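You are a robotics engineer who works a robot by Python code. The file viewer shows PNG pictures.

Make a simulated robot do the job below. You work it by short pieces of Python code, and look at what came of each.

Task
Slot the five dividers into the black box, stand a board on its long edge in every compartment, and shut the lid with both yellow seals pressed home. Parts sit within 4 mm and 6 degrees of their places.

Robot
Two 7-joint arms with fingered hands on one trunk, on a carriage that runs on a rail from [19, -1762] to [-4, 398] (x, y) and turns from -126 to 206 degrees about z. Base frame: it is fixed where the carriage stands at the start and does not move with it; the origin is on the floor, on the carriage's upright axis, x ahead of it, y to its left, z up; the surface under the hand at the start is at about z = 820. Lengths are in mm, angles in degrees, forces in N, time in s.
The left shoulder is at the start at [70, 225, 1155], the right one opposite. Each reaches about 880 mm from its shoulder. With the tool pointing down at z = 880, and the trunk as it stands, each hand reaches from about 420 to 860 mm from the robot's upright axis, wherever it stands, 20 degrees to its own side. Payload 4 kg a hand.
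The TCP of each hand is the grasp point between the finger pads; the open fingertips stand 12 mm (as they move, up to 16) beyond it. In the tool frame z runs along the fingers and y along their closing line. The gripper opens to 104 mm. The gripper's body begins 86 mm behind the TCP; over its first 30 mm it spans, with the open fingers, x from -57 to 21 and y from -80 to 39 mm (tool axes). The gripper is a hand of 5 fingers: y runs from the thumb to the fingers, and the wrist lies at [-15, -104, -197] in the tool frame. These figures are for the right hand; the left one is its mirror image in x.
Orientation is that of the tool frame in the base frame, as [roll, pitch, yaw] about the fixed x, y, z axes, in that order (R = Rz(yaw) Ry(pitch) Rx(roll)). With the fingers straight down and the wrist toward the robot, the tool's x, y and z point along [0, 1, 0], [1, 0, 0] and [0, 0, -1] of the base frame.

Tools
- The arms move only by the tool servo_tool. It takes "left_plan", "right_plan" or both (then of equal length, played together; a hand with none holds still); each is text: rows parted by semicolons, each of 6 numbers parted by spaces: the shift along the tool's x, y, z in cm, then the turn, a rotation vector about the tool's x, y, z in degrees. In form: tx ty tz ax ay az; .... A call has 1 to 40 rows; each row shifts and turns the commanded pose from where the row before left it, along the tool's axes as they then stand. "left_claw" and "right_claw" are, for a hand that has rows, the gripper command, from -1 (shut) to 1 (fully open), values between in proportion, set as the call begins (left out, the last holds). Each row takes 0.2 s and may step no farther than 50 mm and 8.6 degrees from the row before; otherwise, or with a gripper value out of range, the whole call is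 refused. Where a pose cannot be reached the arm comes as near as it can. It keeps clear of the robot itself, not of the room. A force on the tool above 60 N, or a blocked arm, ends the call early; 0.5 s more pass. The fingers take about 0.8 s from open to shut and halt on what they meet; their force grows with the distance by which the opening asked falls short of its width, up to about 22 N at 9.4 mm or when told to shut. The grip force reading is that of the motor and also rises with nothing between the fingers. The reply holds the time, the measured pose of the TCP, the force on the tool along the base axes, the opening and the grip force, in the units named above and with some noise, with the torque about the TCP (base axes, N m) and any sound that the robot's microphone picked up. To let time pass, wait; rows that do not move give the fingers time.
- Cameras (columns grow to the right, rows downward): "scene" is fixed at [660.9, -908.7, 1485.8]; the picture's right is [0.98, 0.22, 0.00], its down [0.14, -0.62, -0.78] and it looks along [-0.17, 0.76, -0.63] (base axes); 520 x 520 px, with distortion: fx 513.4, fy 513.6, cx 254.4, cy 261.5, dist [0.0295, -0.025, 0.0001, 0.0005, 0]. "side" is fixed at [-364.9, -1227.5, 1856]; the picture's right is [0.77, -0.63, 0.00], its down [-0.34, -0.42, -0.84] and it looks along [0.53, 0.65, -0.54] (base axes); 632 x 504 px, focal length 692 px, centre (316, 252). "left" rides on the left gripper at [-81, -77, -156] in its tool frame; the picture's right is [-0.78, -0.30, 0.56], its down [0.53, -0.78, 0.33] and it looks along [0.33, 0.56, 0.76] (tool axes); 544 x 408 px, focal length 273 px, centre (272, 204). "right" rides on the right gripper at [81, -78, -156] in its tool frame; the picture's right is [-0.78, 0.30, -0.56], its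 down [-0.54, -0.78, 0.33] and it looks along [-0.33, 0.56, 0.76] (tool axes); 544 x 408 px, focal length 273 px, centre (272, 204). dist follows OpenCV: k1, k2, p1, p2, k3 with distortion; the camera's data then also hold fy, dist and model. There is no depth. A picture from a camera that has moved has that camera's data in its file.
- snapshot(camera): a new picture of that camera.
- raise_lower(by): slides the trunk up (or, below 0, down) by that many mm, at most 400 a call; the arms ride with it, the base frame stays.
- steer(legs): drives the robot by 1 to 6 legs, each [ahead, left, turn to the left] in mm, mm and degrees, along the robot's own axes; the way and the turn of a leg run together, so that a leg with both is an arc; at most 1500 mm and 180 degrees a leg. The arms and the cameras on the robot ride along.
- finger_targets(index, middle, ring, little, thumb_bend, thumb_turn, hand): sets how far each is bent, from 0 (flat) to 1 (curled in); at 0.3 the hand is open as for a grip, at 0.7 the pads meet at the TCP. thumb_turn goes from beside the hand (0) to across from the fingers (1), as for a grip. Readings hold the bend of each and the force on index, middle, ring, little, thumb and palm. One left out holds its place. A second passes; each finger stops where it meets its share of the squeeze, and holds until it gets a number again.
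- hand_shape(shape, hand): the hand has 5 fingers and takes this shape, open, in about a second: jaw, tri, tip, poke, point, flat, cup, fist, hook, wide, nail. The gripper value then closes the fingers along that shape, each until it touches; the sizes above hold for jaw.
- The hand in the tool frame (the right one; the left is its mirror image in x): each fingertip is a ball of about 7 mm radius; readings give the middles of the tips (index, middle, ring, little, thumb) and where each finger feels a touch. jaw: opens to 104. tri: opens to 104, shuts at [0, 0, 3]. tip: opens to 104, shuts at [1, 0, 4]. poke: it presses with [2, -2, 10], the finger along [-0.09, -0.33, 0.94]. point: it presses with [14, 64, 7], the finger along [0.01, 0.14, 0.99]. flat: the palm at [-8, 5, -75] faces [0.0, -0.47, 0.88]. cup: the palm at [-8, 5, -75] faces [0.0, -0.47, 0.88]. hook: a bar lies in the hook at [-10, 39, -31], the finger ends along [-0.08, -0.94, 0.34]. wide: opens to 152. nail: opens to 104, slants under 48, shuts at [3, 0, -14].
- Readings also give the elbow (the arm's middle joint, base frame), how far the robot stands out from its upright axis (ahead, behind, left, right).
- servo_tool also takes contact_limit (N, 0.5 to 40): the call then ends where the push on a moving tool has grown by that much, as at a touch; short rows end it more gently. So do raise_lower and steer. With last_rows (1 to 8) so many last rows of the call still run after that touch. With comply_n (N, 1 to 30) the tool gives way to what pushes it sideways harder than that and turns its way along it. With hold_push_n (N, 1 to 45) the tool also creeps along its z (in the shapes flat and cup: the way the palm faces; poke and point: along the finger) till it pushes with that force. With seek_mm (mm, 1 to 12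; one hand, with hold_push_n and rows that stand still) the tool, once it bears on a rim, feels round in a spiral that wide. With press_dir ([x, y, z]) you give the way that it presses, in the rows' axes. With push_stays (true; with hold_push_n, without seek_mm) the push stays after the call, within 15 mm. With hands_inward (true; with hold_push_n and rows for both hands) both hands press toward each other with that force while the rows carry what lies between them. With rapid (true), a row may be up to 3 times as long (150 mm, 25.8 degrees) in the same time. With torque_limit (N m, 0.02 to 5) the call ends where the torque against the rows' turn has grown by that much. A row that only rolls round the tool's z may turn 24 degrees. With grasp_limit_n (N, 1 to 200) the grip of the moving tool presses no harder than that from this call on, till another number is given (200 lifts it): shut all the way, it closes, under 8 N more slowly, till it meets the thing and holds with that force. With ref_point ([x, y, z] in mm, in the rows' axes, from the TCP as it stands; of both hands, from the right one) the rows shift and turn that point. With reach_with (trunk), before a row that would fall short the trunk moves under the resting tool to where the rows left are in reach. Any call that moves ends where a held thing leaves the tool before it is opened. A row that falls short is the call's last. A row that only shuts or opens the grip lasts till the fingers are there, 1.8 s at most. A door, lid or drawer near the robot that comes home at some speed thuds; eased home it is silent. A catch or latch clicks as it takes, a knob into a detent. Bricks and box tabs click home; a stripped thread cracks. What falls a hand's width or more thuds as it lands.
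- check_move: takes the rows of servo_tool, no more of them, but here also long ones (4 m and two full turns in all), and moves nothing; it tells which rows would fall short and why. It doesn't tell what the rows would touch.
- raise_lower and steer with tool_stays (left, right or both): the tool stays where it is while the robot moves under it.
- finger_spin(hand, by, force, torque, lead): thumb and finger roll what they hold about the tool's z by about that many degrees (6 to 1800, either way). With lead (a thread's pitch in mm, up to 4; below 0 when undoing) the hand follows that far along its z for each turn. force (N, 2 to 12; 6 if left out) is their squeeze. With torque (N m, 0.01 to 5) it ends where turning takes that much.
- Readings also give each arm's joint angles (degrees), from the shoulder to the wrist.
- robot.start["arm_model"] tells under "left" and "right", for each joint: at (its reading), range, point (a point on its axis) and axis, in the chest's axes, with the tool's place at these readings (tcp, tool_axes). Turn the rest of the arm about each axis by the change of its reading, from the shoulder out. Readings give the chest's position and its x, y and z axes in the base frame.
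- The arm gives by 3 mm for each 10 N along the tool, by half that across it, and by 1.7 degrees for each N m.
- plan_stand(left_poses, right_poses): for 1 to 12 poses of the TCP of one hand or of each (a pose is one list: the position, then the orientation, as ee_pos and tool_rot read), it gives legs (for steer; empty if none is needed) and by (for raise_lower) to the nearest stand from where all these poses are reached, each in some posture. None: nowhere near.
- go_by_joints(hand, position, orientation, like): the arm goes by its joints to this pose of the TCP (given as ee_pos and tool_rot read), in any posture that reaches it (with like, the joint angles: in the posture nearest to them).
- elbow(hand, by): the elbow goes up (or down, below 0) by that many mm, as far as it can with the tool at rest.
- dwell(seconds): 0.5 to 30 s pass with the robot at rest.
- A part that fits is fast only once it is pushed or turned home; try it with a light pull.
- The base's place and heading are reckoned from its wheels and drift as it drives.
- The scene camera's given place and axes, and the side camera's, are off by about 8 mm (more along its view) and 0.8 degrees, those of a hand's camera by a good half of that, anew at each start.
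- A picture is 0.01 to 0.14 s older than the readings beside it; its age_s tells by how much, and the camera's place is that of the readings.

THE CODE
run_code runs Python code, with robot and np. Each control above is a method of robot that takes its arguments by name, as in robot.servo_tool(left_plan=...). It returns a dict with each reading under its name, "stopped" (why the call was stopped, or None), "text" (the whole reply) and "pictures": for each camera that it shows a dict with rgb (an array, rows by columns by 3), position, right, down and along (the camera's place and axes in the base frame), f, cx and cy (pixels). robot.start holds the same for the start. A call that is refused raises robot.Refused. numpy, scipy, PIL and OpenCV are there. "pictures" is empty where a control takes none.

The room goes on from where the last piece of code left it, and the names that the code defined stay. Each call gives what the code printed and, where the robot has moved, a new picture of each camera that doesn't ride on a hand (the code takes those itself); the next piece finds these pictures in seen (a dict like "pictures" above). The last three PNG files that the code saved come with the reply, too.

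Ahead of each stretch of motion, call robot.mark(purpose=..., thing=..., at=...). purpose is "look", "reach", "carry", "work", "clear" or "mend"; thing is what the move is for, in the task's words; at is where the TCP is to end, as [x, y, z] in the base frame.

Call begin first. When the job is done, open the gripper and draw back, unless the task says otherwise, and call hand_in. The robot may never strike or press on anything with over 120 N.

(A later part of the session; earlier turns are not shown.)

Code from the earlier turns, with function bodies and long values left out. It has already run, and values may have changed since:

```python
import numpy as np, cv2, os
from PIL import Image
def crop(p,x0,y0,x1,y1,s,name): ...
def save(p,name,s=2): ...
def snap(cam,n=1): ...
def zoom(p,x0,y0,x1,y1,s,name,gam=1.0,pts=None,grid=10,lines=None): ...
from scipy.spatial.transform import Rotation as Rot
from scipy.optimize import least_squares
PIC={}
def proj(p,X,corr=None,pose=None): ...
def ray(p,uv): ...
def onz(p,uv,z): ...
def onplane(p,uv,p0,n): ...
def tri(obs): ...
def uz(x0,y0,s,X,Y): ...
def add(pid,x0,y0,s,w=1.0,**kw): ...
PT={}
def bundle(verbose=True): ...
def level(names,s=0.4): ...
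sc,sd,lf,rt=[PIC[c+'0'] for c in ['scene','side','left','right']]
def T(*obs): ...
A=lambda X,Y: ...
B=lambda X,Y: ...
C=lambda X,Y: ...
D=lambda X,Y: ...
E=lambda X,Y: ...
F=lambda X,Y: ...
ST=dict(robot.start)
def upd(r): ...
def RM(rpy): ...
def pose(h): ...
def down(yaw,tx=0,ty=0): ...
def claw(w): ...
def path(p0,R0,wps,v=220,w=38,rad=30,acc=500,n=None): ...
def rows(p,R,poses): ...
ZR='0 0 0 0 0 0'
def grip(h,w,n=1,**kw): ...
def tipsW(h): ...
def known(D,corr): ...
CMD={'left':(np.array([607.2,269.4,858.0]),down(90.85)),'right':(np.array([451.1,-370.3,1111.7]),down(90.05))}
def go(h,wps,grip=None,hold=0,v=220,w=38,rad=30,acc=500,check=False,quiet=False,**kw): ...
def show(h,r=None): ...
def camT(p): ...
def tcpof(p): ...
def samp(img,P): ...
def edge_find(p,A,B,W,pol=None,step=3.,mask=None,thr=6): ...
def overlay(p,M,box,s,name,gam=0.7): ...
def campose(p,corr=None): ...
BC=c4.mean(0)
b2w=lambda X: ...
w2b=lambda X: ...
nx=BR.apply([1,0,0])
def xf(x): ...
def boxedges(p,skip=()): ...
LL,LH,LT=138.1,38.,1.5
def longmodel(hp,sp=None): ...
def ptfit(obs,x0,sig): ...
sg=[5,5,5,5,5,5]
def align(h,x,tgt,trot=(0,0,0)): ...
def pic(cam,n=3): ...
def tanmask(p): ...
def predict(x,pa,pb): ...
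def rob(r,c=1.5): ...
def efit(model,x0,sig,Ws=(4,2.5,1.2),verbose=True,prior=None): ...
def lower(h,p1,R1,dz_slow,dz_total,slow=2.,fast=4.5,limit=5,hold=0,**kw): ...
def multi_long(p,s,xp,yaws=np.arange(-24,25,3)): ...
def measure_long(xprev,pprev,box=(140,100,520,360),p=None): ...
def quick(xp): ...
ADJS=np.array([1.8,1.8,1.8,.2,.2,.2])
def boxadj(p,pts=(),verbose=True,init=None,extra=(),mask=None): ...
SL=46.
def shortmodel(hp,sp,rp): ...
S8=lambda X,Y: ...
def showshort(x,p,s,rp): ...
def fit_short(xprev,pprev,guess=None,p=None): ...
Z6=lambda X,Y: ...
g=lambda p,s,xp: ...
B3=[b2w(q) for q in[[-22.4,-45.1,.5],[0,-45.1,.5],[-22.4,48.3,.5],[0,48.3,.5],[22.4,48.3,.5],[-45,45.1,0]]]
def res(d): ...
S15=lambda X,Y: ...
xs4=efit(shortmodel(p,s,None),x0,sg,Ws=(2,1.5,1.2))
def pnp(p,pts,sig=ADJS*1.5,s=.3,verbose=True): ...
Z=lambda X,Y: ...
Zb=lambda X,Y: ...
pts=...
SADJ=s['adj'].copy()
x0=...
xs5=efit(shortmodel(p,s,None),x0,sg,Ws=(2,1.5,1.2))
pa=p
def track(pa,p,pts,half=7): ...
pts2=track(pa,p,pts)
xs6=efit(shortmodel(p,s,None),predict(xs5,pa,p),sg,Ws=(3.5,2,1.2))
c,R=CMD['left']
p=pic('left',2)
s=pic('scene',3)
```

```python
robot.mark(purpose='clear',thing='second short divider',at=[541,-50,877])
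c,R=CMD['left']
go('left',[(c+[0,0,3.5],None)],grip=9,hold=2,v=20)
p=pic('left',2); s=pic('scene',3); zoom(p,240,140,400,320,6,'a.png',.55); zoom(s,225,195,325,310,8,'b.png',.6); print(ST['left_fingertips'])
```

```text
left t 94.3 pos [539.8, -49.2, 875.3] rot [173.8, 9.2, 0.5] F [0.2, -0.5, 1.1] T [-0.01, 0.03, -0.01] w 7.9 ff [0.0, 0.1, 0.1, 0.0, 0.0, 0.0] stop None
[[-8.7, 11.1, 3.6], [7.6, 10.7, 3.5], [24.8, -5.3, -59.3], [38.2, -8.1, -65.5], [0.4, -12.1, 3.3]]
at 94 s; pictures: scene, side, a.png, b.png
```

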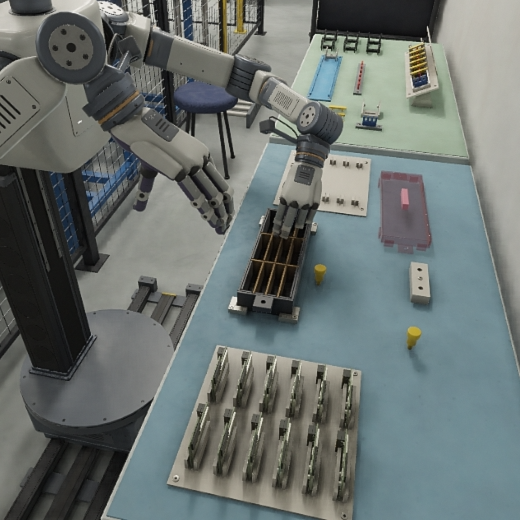

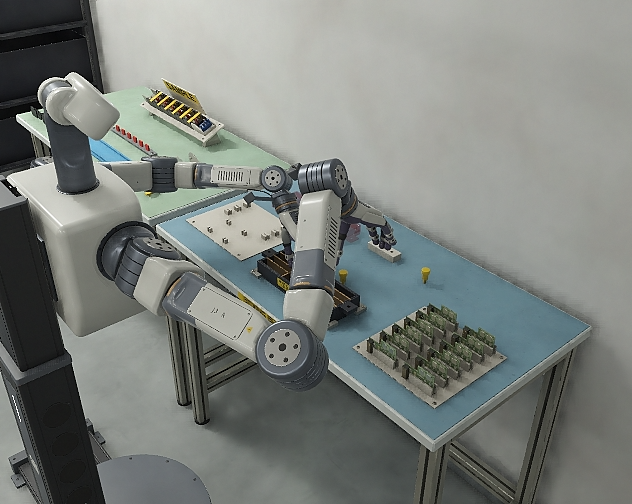

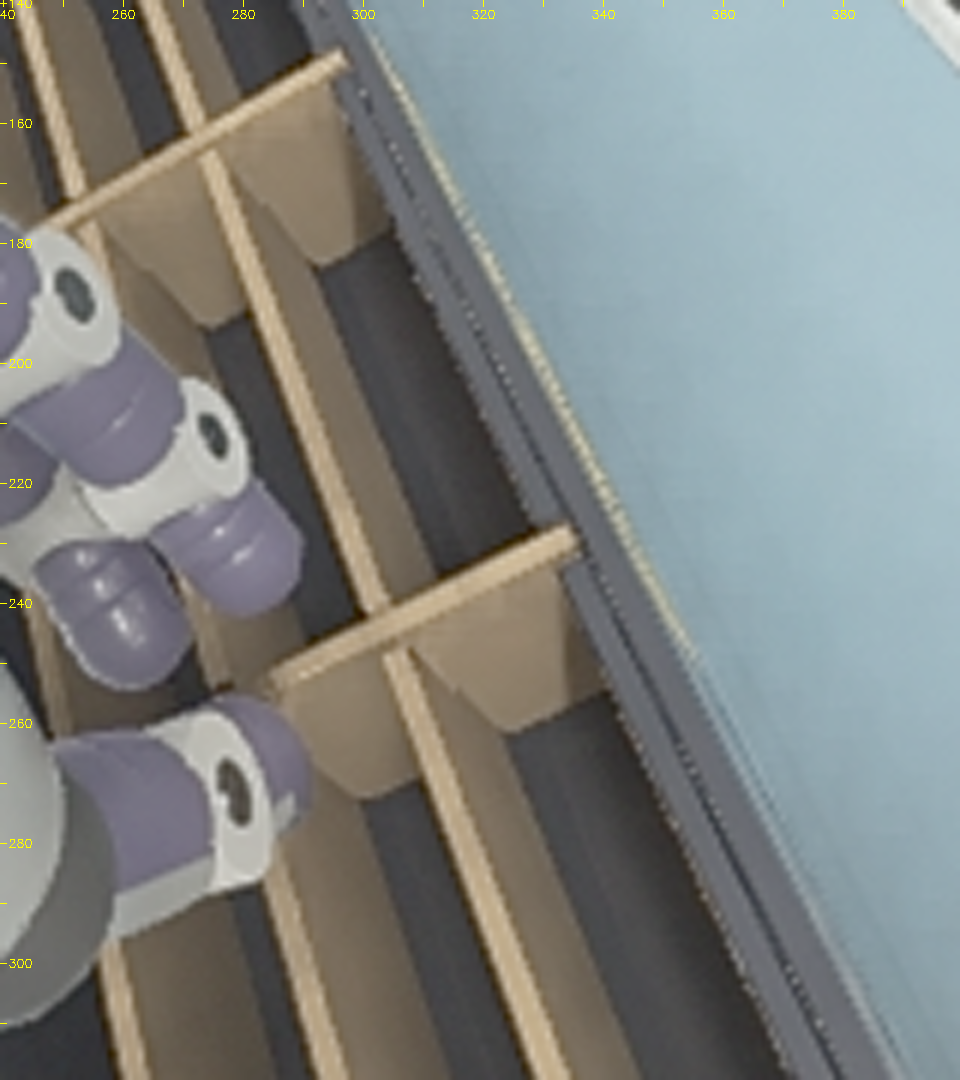

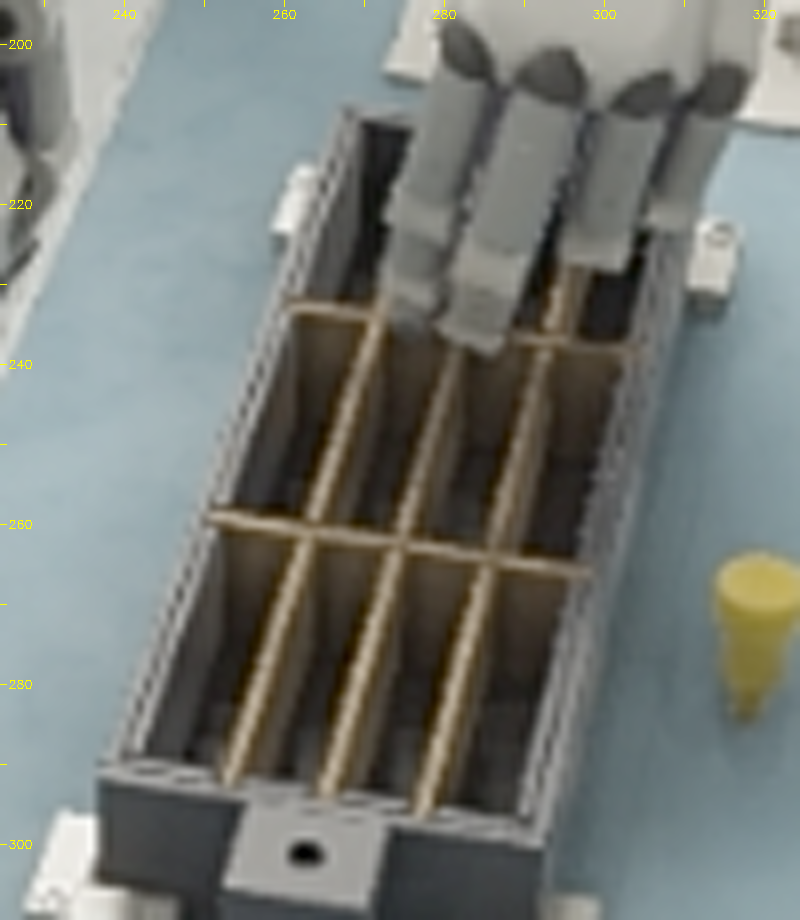

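```python
l45=PIC['left45']
zoom(l45,160,10,330,180,7,'a.png',.8)
print(go('left',[([545,-40,940],None),([640,210,1000],RM([180,0,25]))],check=True))
for q in ([506,-421,900],[706,-532,900],[706,-421,873],[575,-20,880],[508,-200,880]):
    print(q,go('right',[(q,RM([176,0,86]))],check=True).split('\n')[0])
```

```text
every row is in reach
left fingertips at the last pose, as now bent (base frame): [[638.0, 196.0, 995.0], [653.0, 203.0, 995.0], [662.0, 225.0, 1058.0], [672.0, 232.0, 1065.0], [636.0, 220.0, 996.0]]
[506, -421, 900] every row is in reach
[706, -532, 900] right hand would fall short: row 10, 11 (row 10: joint 7 at its end (1 is at the shoulder); short by 18.0 mm and 0.0 degrees; another posture of the arm reaches the last pose; with reach_with the robot looks for a place from which the rows are in reach)
[706, -421, 873] every row is in reach
[575, -20, 880] every row is in reach
[508, -200, 880] every row is in reach
at 94 s; pictures: scene, side, a.png
```

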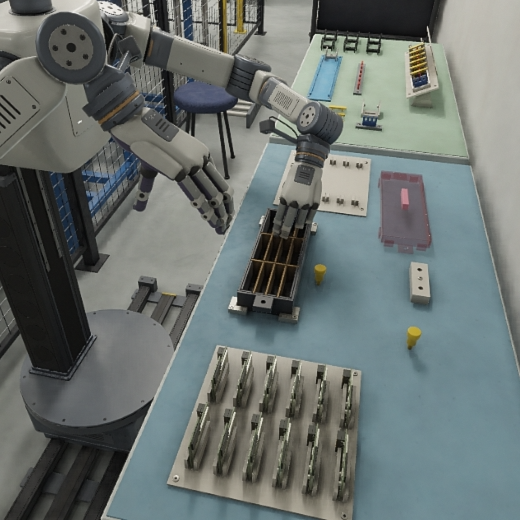

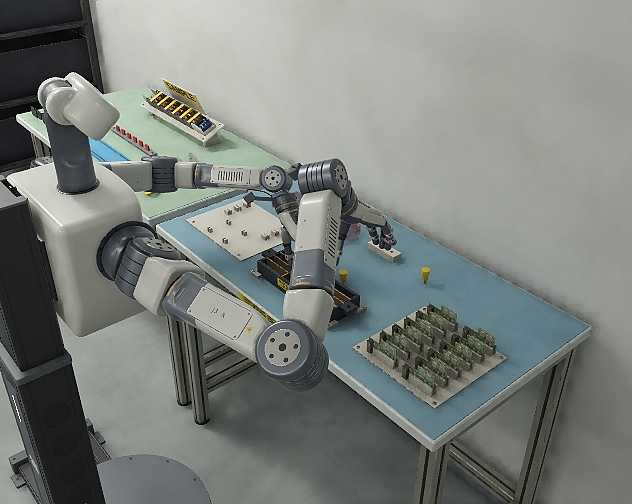

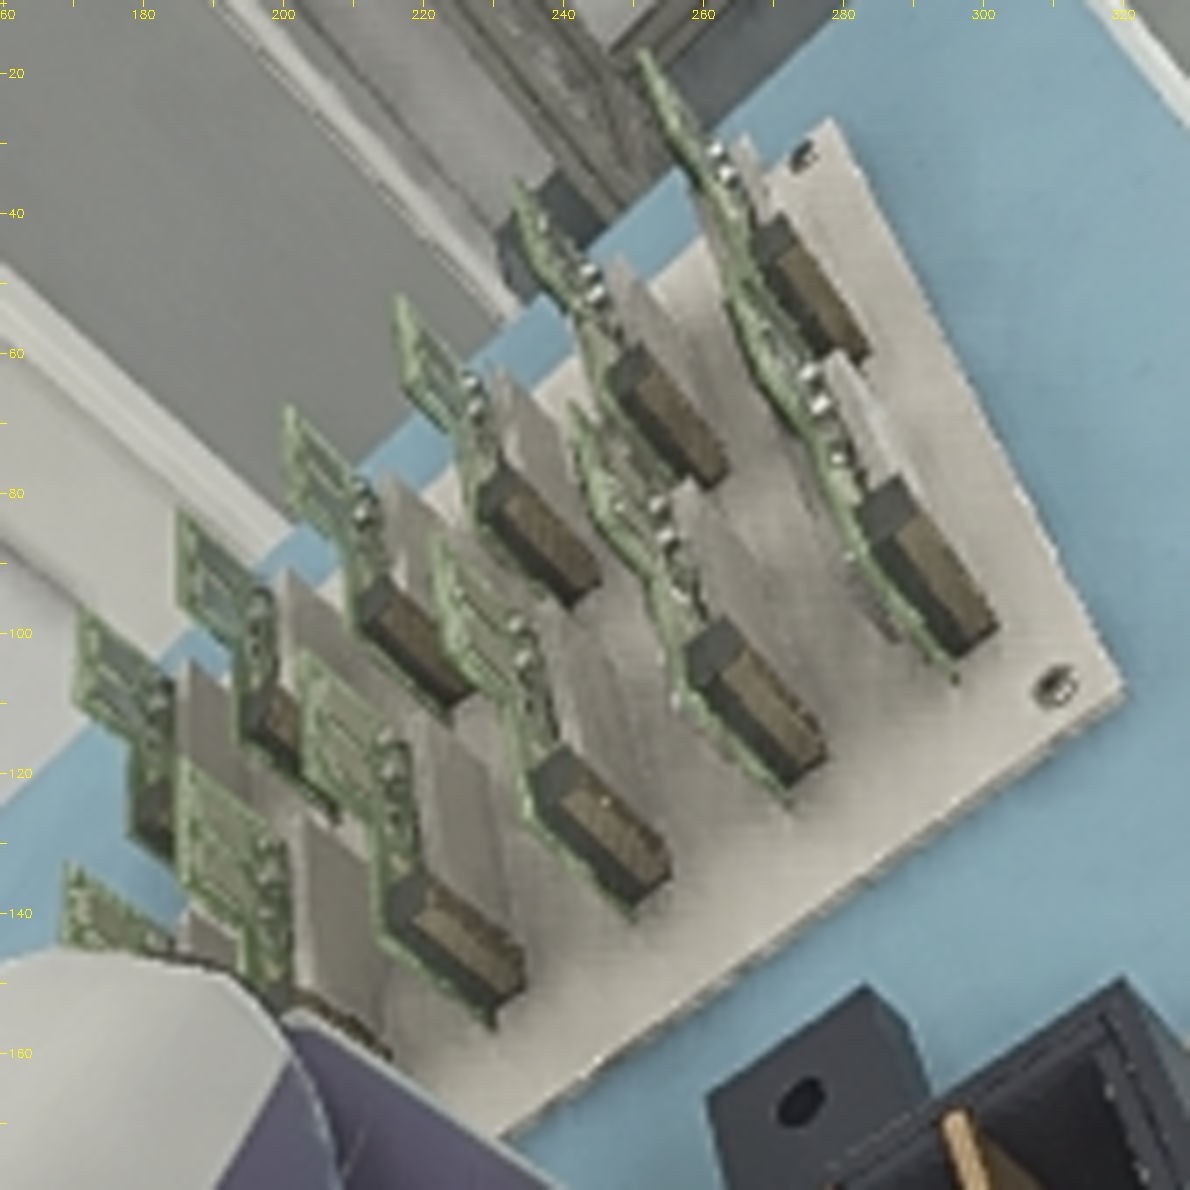

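```python
def chk(h,wps):
    p,R=CMD[h]; return robot.check_move(**{h+'_plan':'; '.join(rows(p,R,[(np.array(a,float),b) for a,b in wps]))})['text']
for yaw in(86,90,94):
  for q in([706,-532,873],[706,-532,930],[666,-532,873],[586,-532,873],[506,-532,873]):
    Rr=RM([176,0,yaw]); print(yaw,q,chk('right',[([506,-421,920],Rr),([540,-100,920],Rr),([q[0],q[1],930],Rr),(q,Rr)]).split('\n')[0][:150])
AM=robot.start['arm_model']
def fk(h,q):
    m=AM[h]; R=Rot.identity(); t=np.zeros(3)
    for a,pt,q0,qi in zip(m['axis'],m['point'],m['at'],q):
        Ri=Rot.from_rotvec(np.radians(qi-q0)*np.array(a)); pt=np.array(pt); t=t+R.apply(pt-Ri.apply(pt)); R=R*Ri
    return t+R.apply(m['tcp'])+[0,0,1155],R*Rot.from_matrix(np.array(m['tool_axes']).T)
def ik(h,p,R,q0):
    f=lambda q:np.r_[fk(h,q)[0]-p,np.degrees((fk(h,q)[1]*R.inv()).as_rotvec())*3,(q-q0)*.01]
    return least_squares(f,np.array(q0,float)).x
q0=np.array(ST['right_joint angles']); print(fk('right',q0)[0])
for q in([506,-421,873],[706,-532,873],[575,-20,880],[802,-263,860],[541,-254,900]):
    print(q,ik('right',np.array(q),RM([176,0,86]),q0),ik('right',np.array(q),RM([176,0,86]),np.r_[q0[:4],80,-93,36]))
```

```text
86 [706, -532, 873] right hand would fall short: row 3, 4 (row 3: joint 7 at its end (1 is at the shoulder); short by 20.0 mm and 0.0 degrees; another posture of the arm 
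86 [706, -532, 930] right hand would fall short: row 3, 4 (row 3: joint 7 at its end (1 is at the shoulder); short by 20.0 mm and 0.0 degrees; another posture of the arm 
86 [666, -532, 873] every row is in reach
86 [586, -532, 873] every row is in reach
86 [506, -532, 873] every row is in reach
90 [706, -532, 873] right hand would fall short: row 3, 4 (row 3: joint 7 at its end (1 is at the shoulder); short by 52.0 mm and 0.0 degrees; another posture of the arm 
90 [706, -532, 930] right hand would fall short: row 3, 4 (row 3: joint 7 at its end (1 is at the shoulder); short by 52.0 mm and 0.0 degrees; another posture of the arm 
90 [666, -532, 873] right hand would fall short: row 3, 4 (row 3: joint 7 at its end (1 is at the shoulder); short by 29.0 mm and 0.0 degrees; another posture of the arm 
90 [586, -532, 873] every row is in reach
90 [506, -532, 873] every row is in reach
94 [706, -532, 873] right hand would fall short: row 3, 4 (row 3: joint 7 at its end (1 is at the shoulder); short by 77.0 mm and 0.0 degrees; another posture of the arm 
94 [706, -532, 930] right hand would fall short: row 3, 4 (row 3: joint 7 at its end (1 is at the shoulder); short by 77.0 mm and 0.0 degrees; another posture of the arm 
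94 [666, -532, 873] right hand would fall short: row 3, 4 (row 3: joint 7 at its end (1 is at the shoulder); short by 45.0 mm and 1.0 degrees; another posture of the arm 
94 [586, -532, 873] right hand would fall short: row 3, 4 (row 3: joint 7 at its end (1 is at the shoulder); short by 34.0 mm and 0.0 degrees; another posture of the arm 
94 [506, -532, 873] right hand would fall short: row 3, 4 (row 3: joint 7 at its end (1 is at the shoulder); short by 20.0 mm and 0.0 degrees; another posture of the arm 
[ 452.3 -370.1 1114.5]
[506, -421, 873] [  31.9   85.4  -46.1  115.2 -129.1   46.9 -132.8] [ 32.   85.4 -46.2 115.2  51.  -46.8  47.2]
[706, -532, 873] [  57.9   49.5  -40.2   51.5 -117.3   54.1 -185.4] [ 57.9  49.5 -40.2  51.5  62.7 -54.1  -5.4]
[575, -20, 880] [  57.    18.7  -65.6  103.  -158.8   94.8 -111. ] [ 57.   18.7 -65.6 103.   21.2 -94.8  69. ]
[802, -263, 860] [  67.7   22.6  -54.8   45.7 -138.5   54.7 -155.6] [ 67.7  22.6 -54.7  45.7  41.4 -54.7  24.4]
[541, -254, 900] [  42.5   55.3  -44.9  121.  -143.9   81.2 -125.3] [ 42.5  55.4 -45.  121.   36.1 -81.2  54.8]
at 94 s; pictures: scene, side
```

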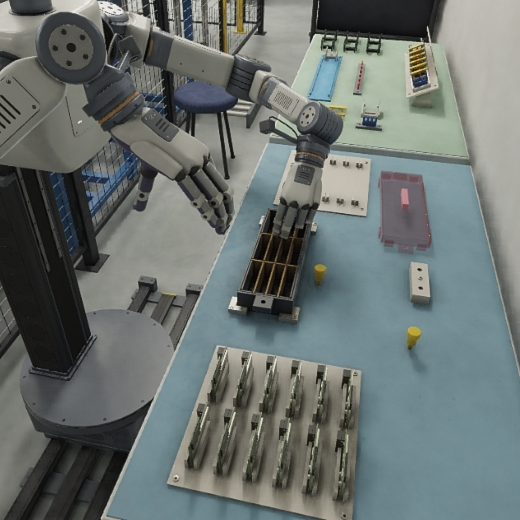

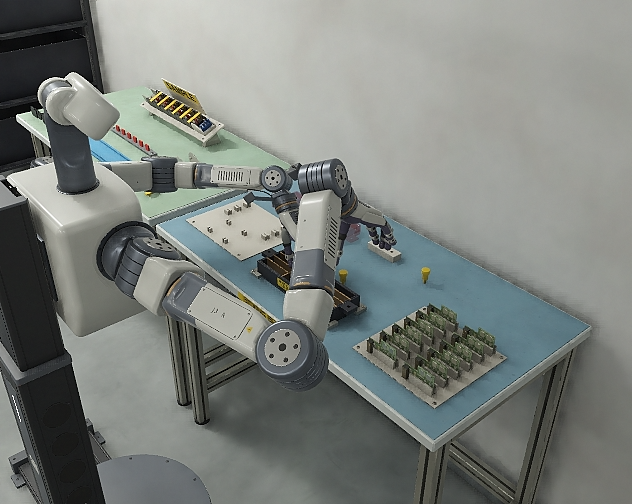

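```python
def go2(wl,wr,gl=None,gr=None,hold=0,v=220,w=38,rad=30,acc=450,**kw):
    n=max(len(path(*CMD['left'],wl,v,w,rad,acc)),len(path(*CMD['right'],wr,v,w,rad,acc))); a={}; last={}
    for h,wp,g in(('left',wl,gl),('right',wr,gr)):
        ps=path(*CMD[h],wp,v,w,rad,acc,n=n); a[h+'_plan']='; '.join(rows(*CMD[h],ps)+[ZR]*hold); last[h]=ps[-1]
        if g is not None: a[h+'_claw']=claw(g)
    r=upd(robot.servo_tool(**a,**kw))
    for h in last: CMD[h]=last[h] if r['stopped'] is None else pose(h); show(h,r)
    return r
robot.mark(purpose='reach',thing='first board',at=[506,-421,873])
upd(robot.hand_shape(shape='tri',hand='right'))
c,R=CMD['left']; RR=RM([176,0,87])
go2([(c+[0,0,60],None),([650,210,1000],RM([180,0,30]))],[([506,-421,960],RR),([506,-421,903],None)],gl=30,gr=13,hold=1,rad=40)
print(ST['right_fingertips'],ST['right_joint angles'])
p=pic('right',4); q=pic('left',4); s=pic('scene',6); d=pic('side',6); print(p['id'],q['id'],s['id'],d['id'],p['tcp'][0])
save(p,'a.png'); save(q,'b.png')
```

```text
left t 97.9 pos [651.6, 207.9, 999.9] rot [-179.8, 0.0, 30.0] F [0.0, 0.2, -0.4] T [0.02, 0.02, -0.03] w 29.9 ff [0.0, 0.1, 0.1, 0.0, 0.1, 0.0] stop None
right t 97.9 pos [505.2, -423.0, 901.1] rot [176.0, -0.1, 87.0] F [0.3, 0.5, 0.3] T [-0.01, -0.03, 0.0] w 12.6 ff [0.0, 0.0, 0.0, 0.1, 0.0, 0.1] stop None
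[[9.7, 13.9, 4.3], [-8.3, 14.4, 3.8], [-25.1, -6.6, -55.1], [-37.2, -8.1, -62.0], [1.0, -14.8, 2.7]] [32.2, 87.2, -41.8, 116.1, -123.0, 49.1, -137.2]
right75 left76 scene77 side78 [ 504.6 -422.9  901.3]
at 98 s; pictures: scene, side, a.png, b.png
```

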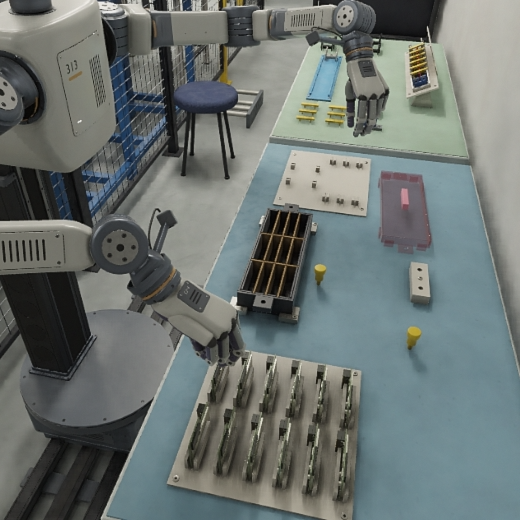

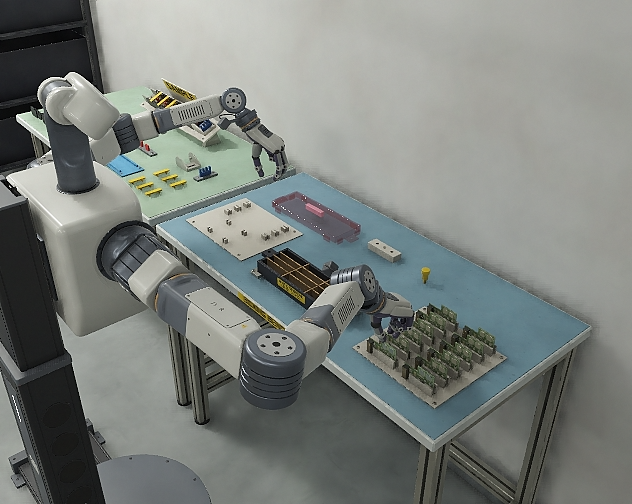

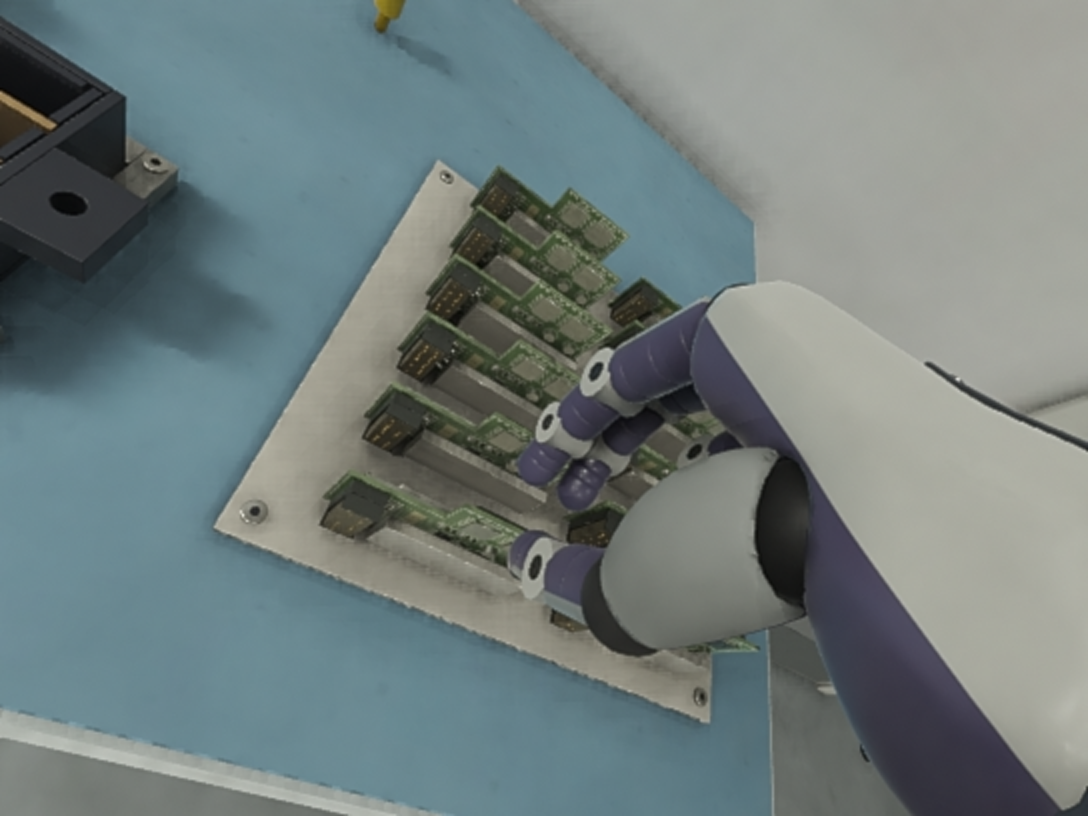

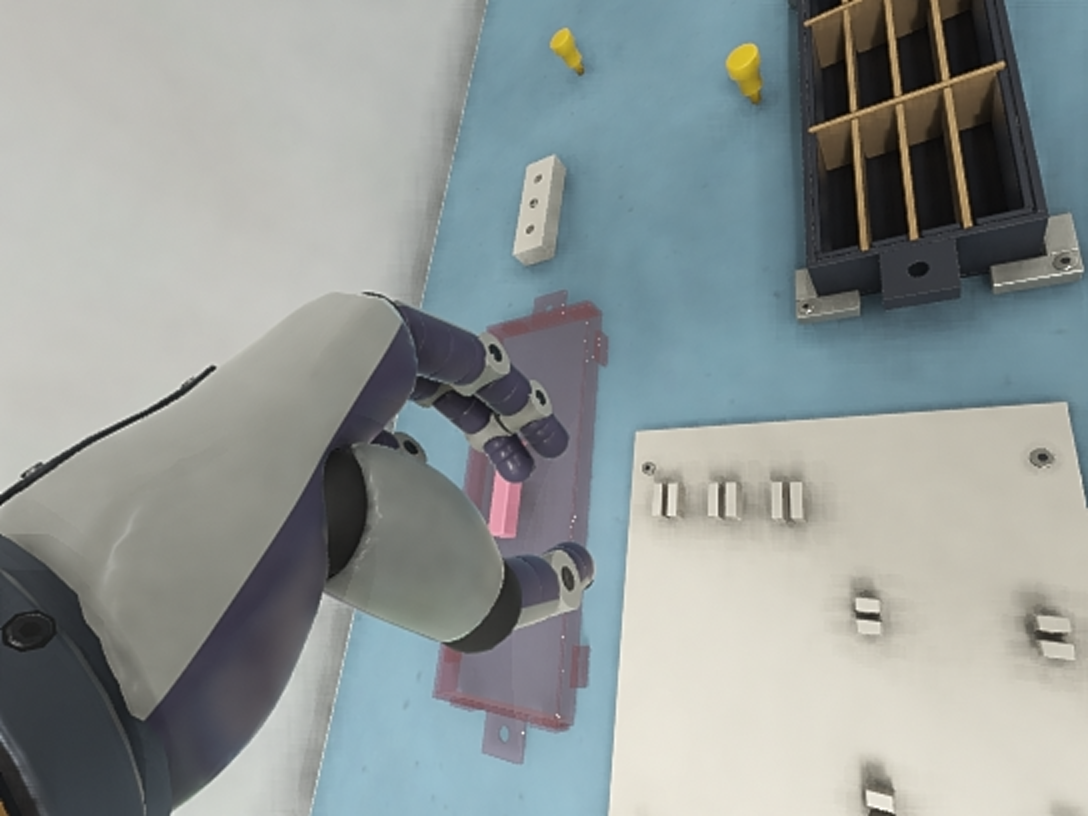

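```python
r75=p
tw=p['tcp'][0]+p['tcp'][1].apply(p['tips'])
zoom(p,100,150,320,310,5,'a.png',.75,pts=proj(p,np.r_[[PT['psMP']],tw[[0,1,4]]]))
zoom(p,200,70,330,190,8,'b.png',.75,pts=proj(p,[PT['psPP']]))
a=zoom(p,0,30,100,150,5,None,.6,pts=proj(p,[PT[n] for n in['holeM','brPM','bxPM']])); b=zoom(p,300,290,400,408,5,None,.7,pts=proj(p,[PT['psMM']]))
Image.fromarray(np.hstack([a[:590],b])).save('c.png')
```

```text
at 98 s; pictures: a.png, b.png, c.png
```

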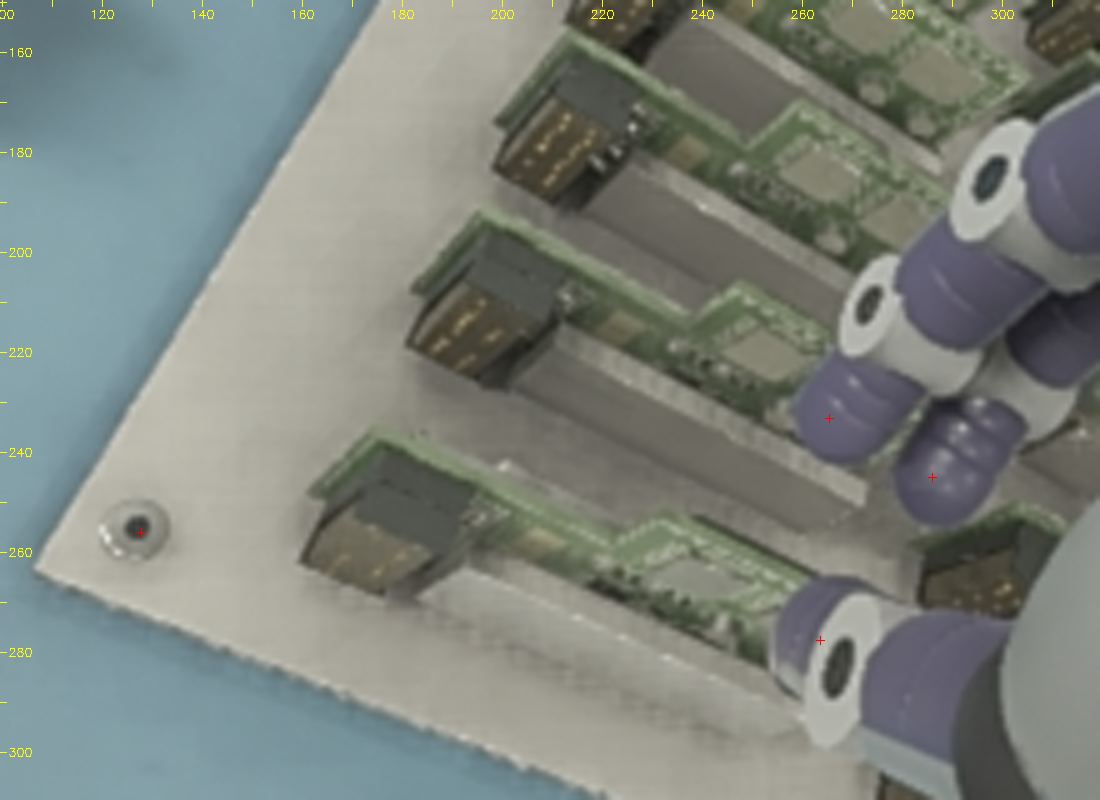

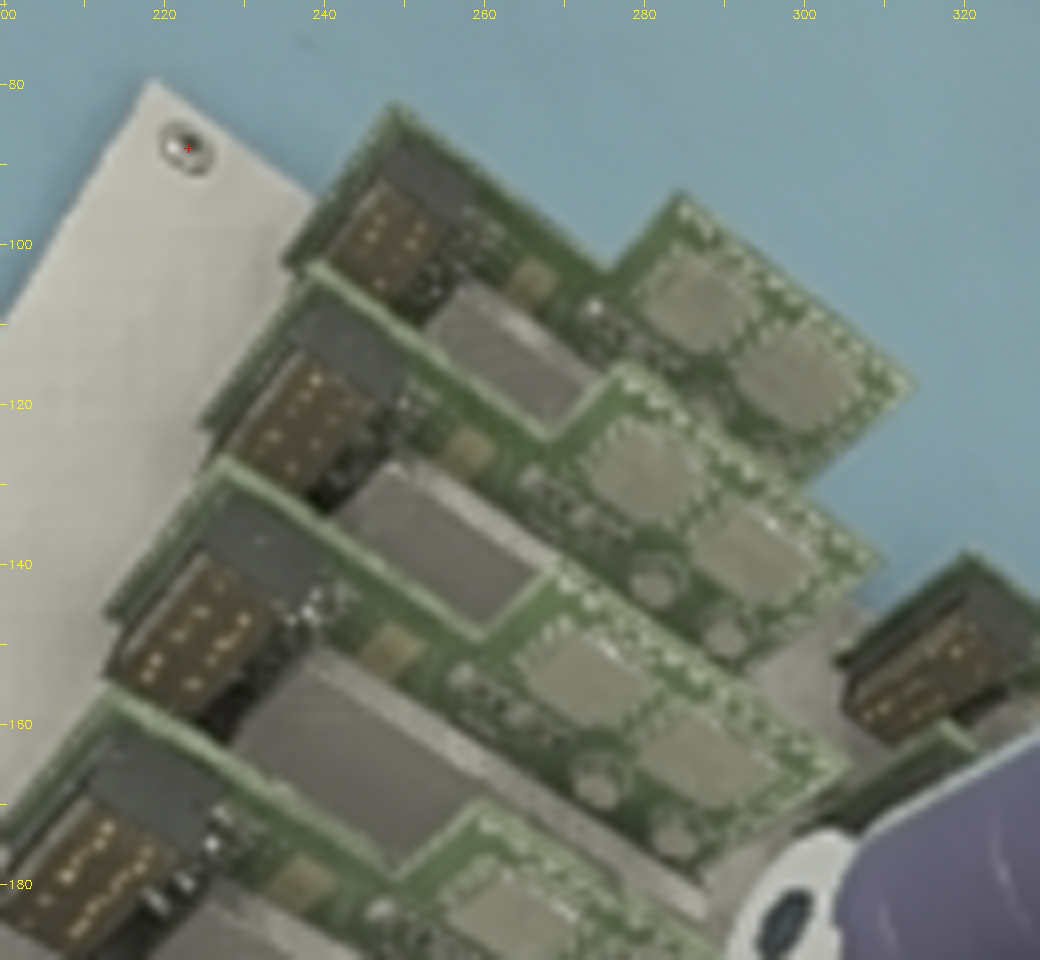

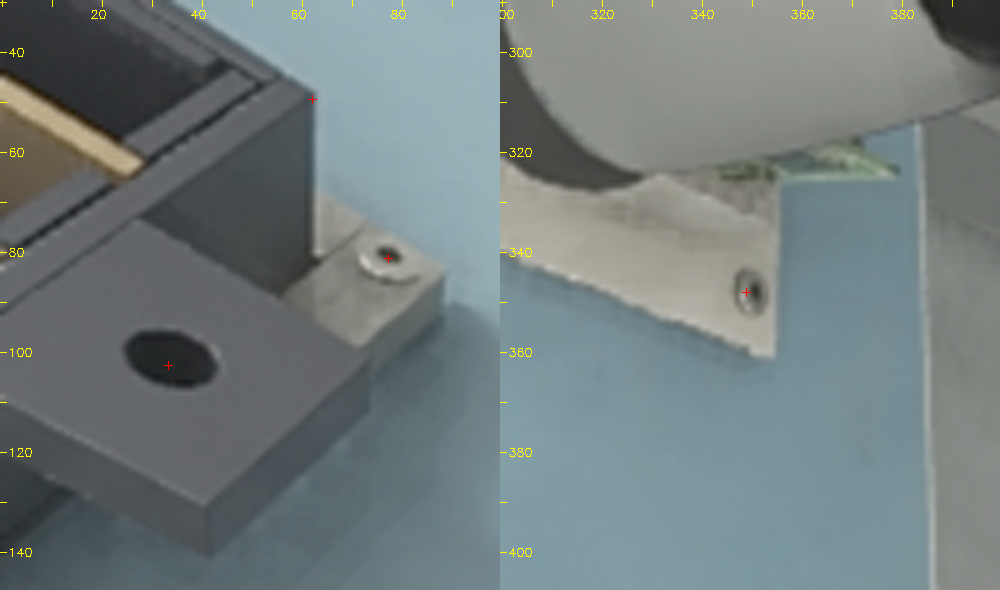

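```python
Za=lambda X,Y:uz(100,150,5,X,Y); Zb=lambda X,Y:uz(200,70,8,X,Y)
pnp(p,[(PT['psMP'],Za(138,527)),(PT['psPP'],Zb(190,143)),(PT['holeM'],uz(0,30,5,171,358)),(PT['brPM'],uz(0,30,5,388,255)),(PT['bxPM'],uz(0,30,5,314,94)),(PT['psMM'],uz(300,290,5,253,292))],sig=ADJS)
C6=lambda X,Y:(rt,uz(150,140,6,X,Y)); D6=lambda X,Y:(sd,uz(320,225,6,X,Y))
print('c5',T((p,Zb(393,101)),D6(657,468),C6(521,118)),T((p,Zb(680,190)),D6(731,481),C6(646,162)),T((p,Zb(918,381)),D6(822,530),C6(753,240)))
print('c0',T((p,Za(377,428)),A(214,138),B(361,42)),T((p,Za(662,513)),A(346,165),B(313,115)))
ZT=876.3; ZB=860.5
for i,(a,b,c,e) in enumerate([(Za(377,428),Za(612,548),Za(662,513),None),(Za(483,210),Za(688,324),Za(739,283),None),(Za(572,28),Za(750,146),Za(803,100),None),(Zb(225,457),Zb(478,636),Zb(552,561),Zb(846,768)),(Zb(318,260),Zb(546,436),Zb(622,362),Zb(886,563)),(Zb(393,101),Zb(608,272),Zb(680,190),Zb(918,381))]):
    print(i,onz(p,a,ZB),onz(p,b,ZB),onz(p,c,ZT),onz(p,e,ZT) if e is not None else '')
X0=onz(p,Za(377,428),ZB)
print('bottom',onplane(p,Za(308,491),X0,[0,1,0]),onplane(p,Zb(285,265),onz(p,Zb(393,101),ZB),[0,1,0]))
for q_ in[(388,455),(357,497),(450,540),(478,497)]: print('conn top',onz(p,Za(*q_),857.5))
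L7=lambda X,Y:(l45,uz(160,10,7,X,Y))
print('conn tri',T((p,Za(357,497)),L7(912,505)),T((p,Za(450,540)),L7(895,476)),T((p,Za(300,562)),L7(1000,625)),T((p,Za(308,491)),L7(956,683)),T((p,Za(377,428)),L7(853,556)))
```

```text
[0.42, 1.63, 0.7, 0.19, -0.19, 0.08] [[0.7, -0.1], [0.1, 0.3], [-0.5, 0.0], [0.3, -0.1], [-0.2, -0.0], [-0.4, 0.0]]
c5 (array([ 705.1, -364.8,  860. ]), [[0.8, 0.4], [-0.1, 0.1], [-0.4, -0.4]]) (array([ 705.3, -402.7,  876.6]), [[0.3, 0.5], [0.2, -0.3], [-0.4, 0.0]]) (array([ 706.7, -447. ,  876.6]), [[-0.1, -0.2], [-0.2, 0.3], [0.4, -0.2]])
c0 (array([ 505.6, -366.3,  859.1]), [[-0.1, -0.2], [-0.0, -0.1], [-0.1, 0.1]]) (array([ 505.2, -403.9,  876.2]), [[0.2, -0.1], [-0.1, -0.0], [-0.0, 0.1]])
0 [ 504.9 -366.2  860.5] [ 504.1 -404.1  860.5] [ 505.1 -403.8  876.3] 
1 [ 544.3 -365.9  860.5] [ 544.6 -403.4  860.5] [ 545.6 -403.6  876.3] 
2 [ 585.6 -365.6  860.5] [ 584.6 -403.   860.5] [ 586.3 -403.9  876.3] 
3 [ 624.9 -365.1  860.5] [ 624.4 -402.   860.5] [ 625.2 -402.2  876.3] [ 625.8 -448.6  876.3]
4 [ 665.5 -364.4  860.5] [ 664.4 -401.4  860.5] [ 665.5 -402.4  876.3] [ 665.9 -448.3  876.3]
5 [ 704.1 -363.7  860.5] [ 703.7 -401.7  860.5] [ 706.4 -402.2  876.3] [ 707.  -447.4  876.3]
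bottom [ 506.7 -366.2  823. ] [ 692.2 -363.7  836. ]
conn top [ 503.3 -369.6  857.5]
conn top [ 496.  -368.3  857.5]
conn top [ 496.  -382.3  857.5]
conn top [ 503.5 -383.5  857.5]
conn tri (array([ 494.3, -368. ,  859. ]), [[-1.0, 1.5], [-0.9, 0.3]]) (array([ 495.3, -382.3,  856.7]), [[-0.8, 1.2], [-0.7, 0.2]]) (array([ 494.5, -369.5,  826.6]), [[-0.3, 0.4], [-0.3, 0.1]]) (array([ 506.3, -366.1,  824.4]), [[0.1, -0.2], [0.1, -0.0]]) (array([ 506. , -366.5,  858.7]), [[0.2, -0.4], [0.2, -0.1]])
at 98 s; pictures: none, as the robot has not moved
```

```python
def boardxy(i,j): return np.array([505.3+40*i+1.1*j, -420.5+0.45*i-111.5*j])
COLS=[-33.45,-11.2,11.2,33.45]; ROWS=[90.3,0,-90.3]
OFF=np.array(ST['right_ee_pos'])-CMD['right'][0]; print(OFF)
go('right',[(np.r_[boardxy(0,0),872.3]-OFF,RR)],v=80,acc=250)
grip('right',0,n=1,grasp_limit_n=10); print(ST['right_fingertips'])
pg=pic('right',3)
robot.mark(purpose='carry',thing='first board',at=list(b2w([COLS[0]+3.5,ROWS[0]-12.5,12])))
c,R=CMD['right']; t=b2w([COLS[0]+3.5,ROWS[0]-12.5,0])
go('right',[([c[0],c[1],940],None),(np.r_[t[:2],940]-OFF,RM([176,0,86.5])),(np.r_[t[:2],921]-OFF,None)],rad=25,v=220,acc=380,hold=1)
print(ST['right_fingertips'])
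p=pic('right',4); q=pic('left',4); s=pic('scene',4); print(p['id'],p['tcp'][0]); save(p,'a.png'); zoom(p,140,190,300,320,7,'b.png',.6); zoom(q,380,0,544,160,6,'c.png',.7)
```

```text
[-0.8 -2.  -1.9]
right t 99.1 pos [506.3, -419.1, 874.0] rot [176.0, -0.1, 87.0] F [0.0, 0.0, -0.5] T [0.04, 0.01, 0.0] w 12.6 ff [0.1, 0.0, 0.0, 0.0, 0.0, 0.0] stop None
right t 100.5 pos [506.6, -418.9, 873.6] rot [176.0, -0.1, 87.0] F [0.7, -0.5, 0.3] T [-0.03, -0.03, 0.03] w 3.8 ff [4.3, 4.8, 0.1, 0.0, 8.6, 0.0] stop None
[[9.0, 7.5, 4.0], [-9.4, 7.6, 4.7], [-25.6, -7.2, -59.4], [-36.1, -7.4, -66.0], [-0.5, -9.4, 2.4]]
right t 103.9 pos [511.3, -17.6, 923.0] rot [176.0, 0.1, 86.4] F [0.3, -0.5, 0.2] T [0.01, 0.01, -0.02] w 3.8 ff [4.5, 4.2, 0.1, 0.0, 8.8, 0.1] stop None
[[9.0, 7.5, 4.0], [-9.4, 7.6, 4.7], [-25.2, -4.1, -65.8], [-36.8, -4.4, -70.9], [-0.5, -9.4, 2.4]]
right80 [510.5 -18.5 920.9]
at 104 s; pictures: scene, side, a.png, b.png, c.png
```

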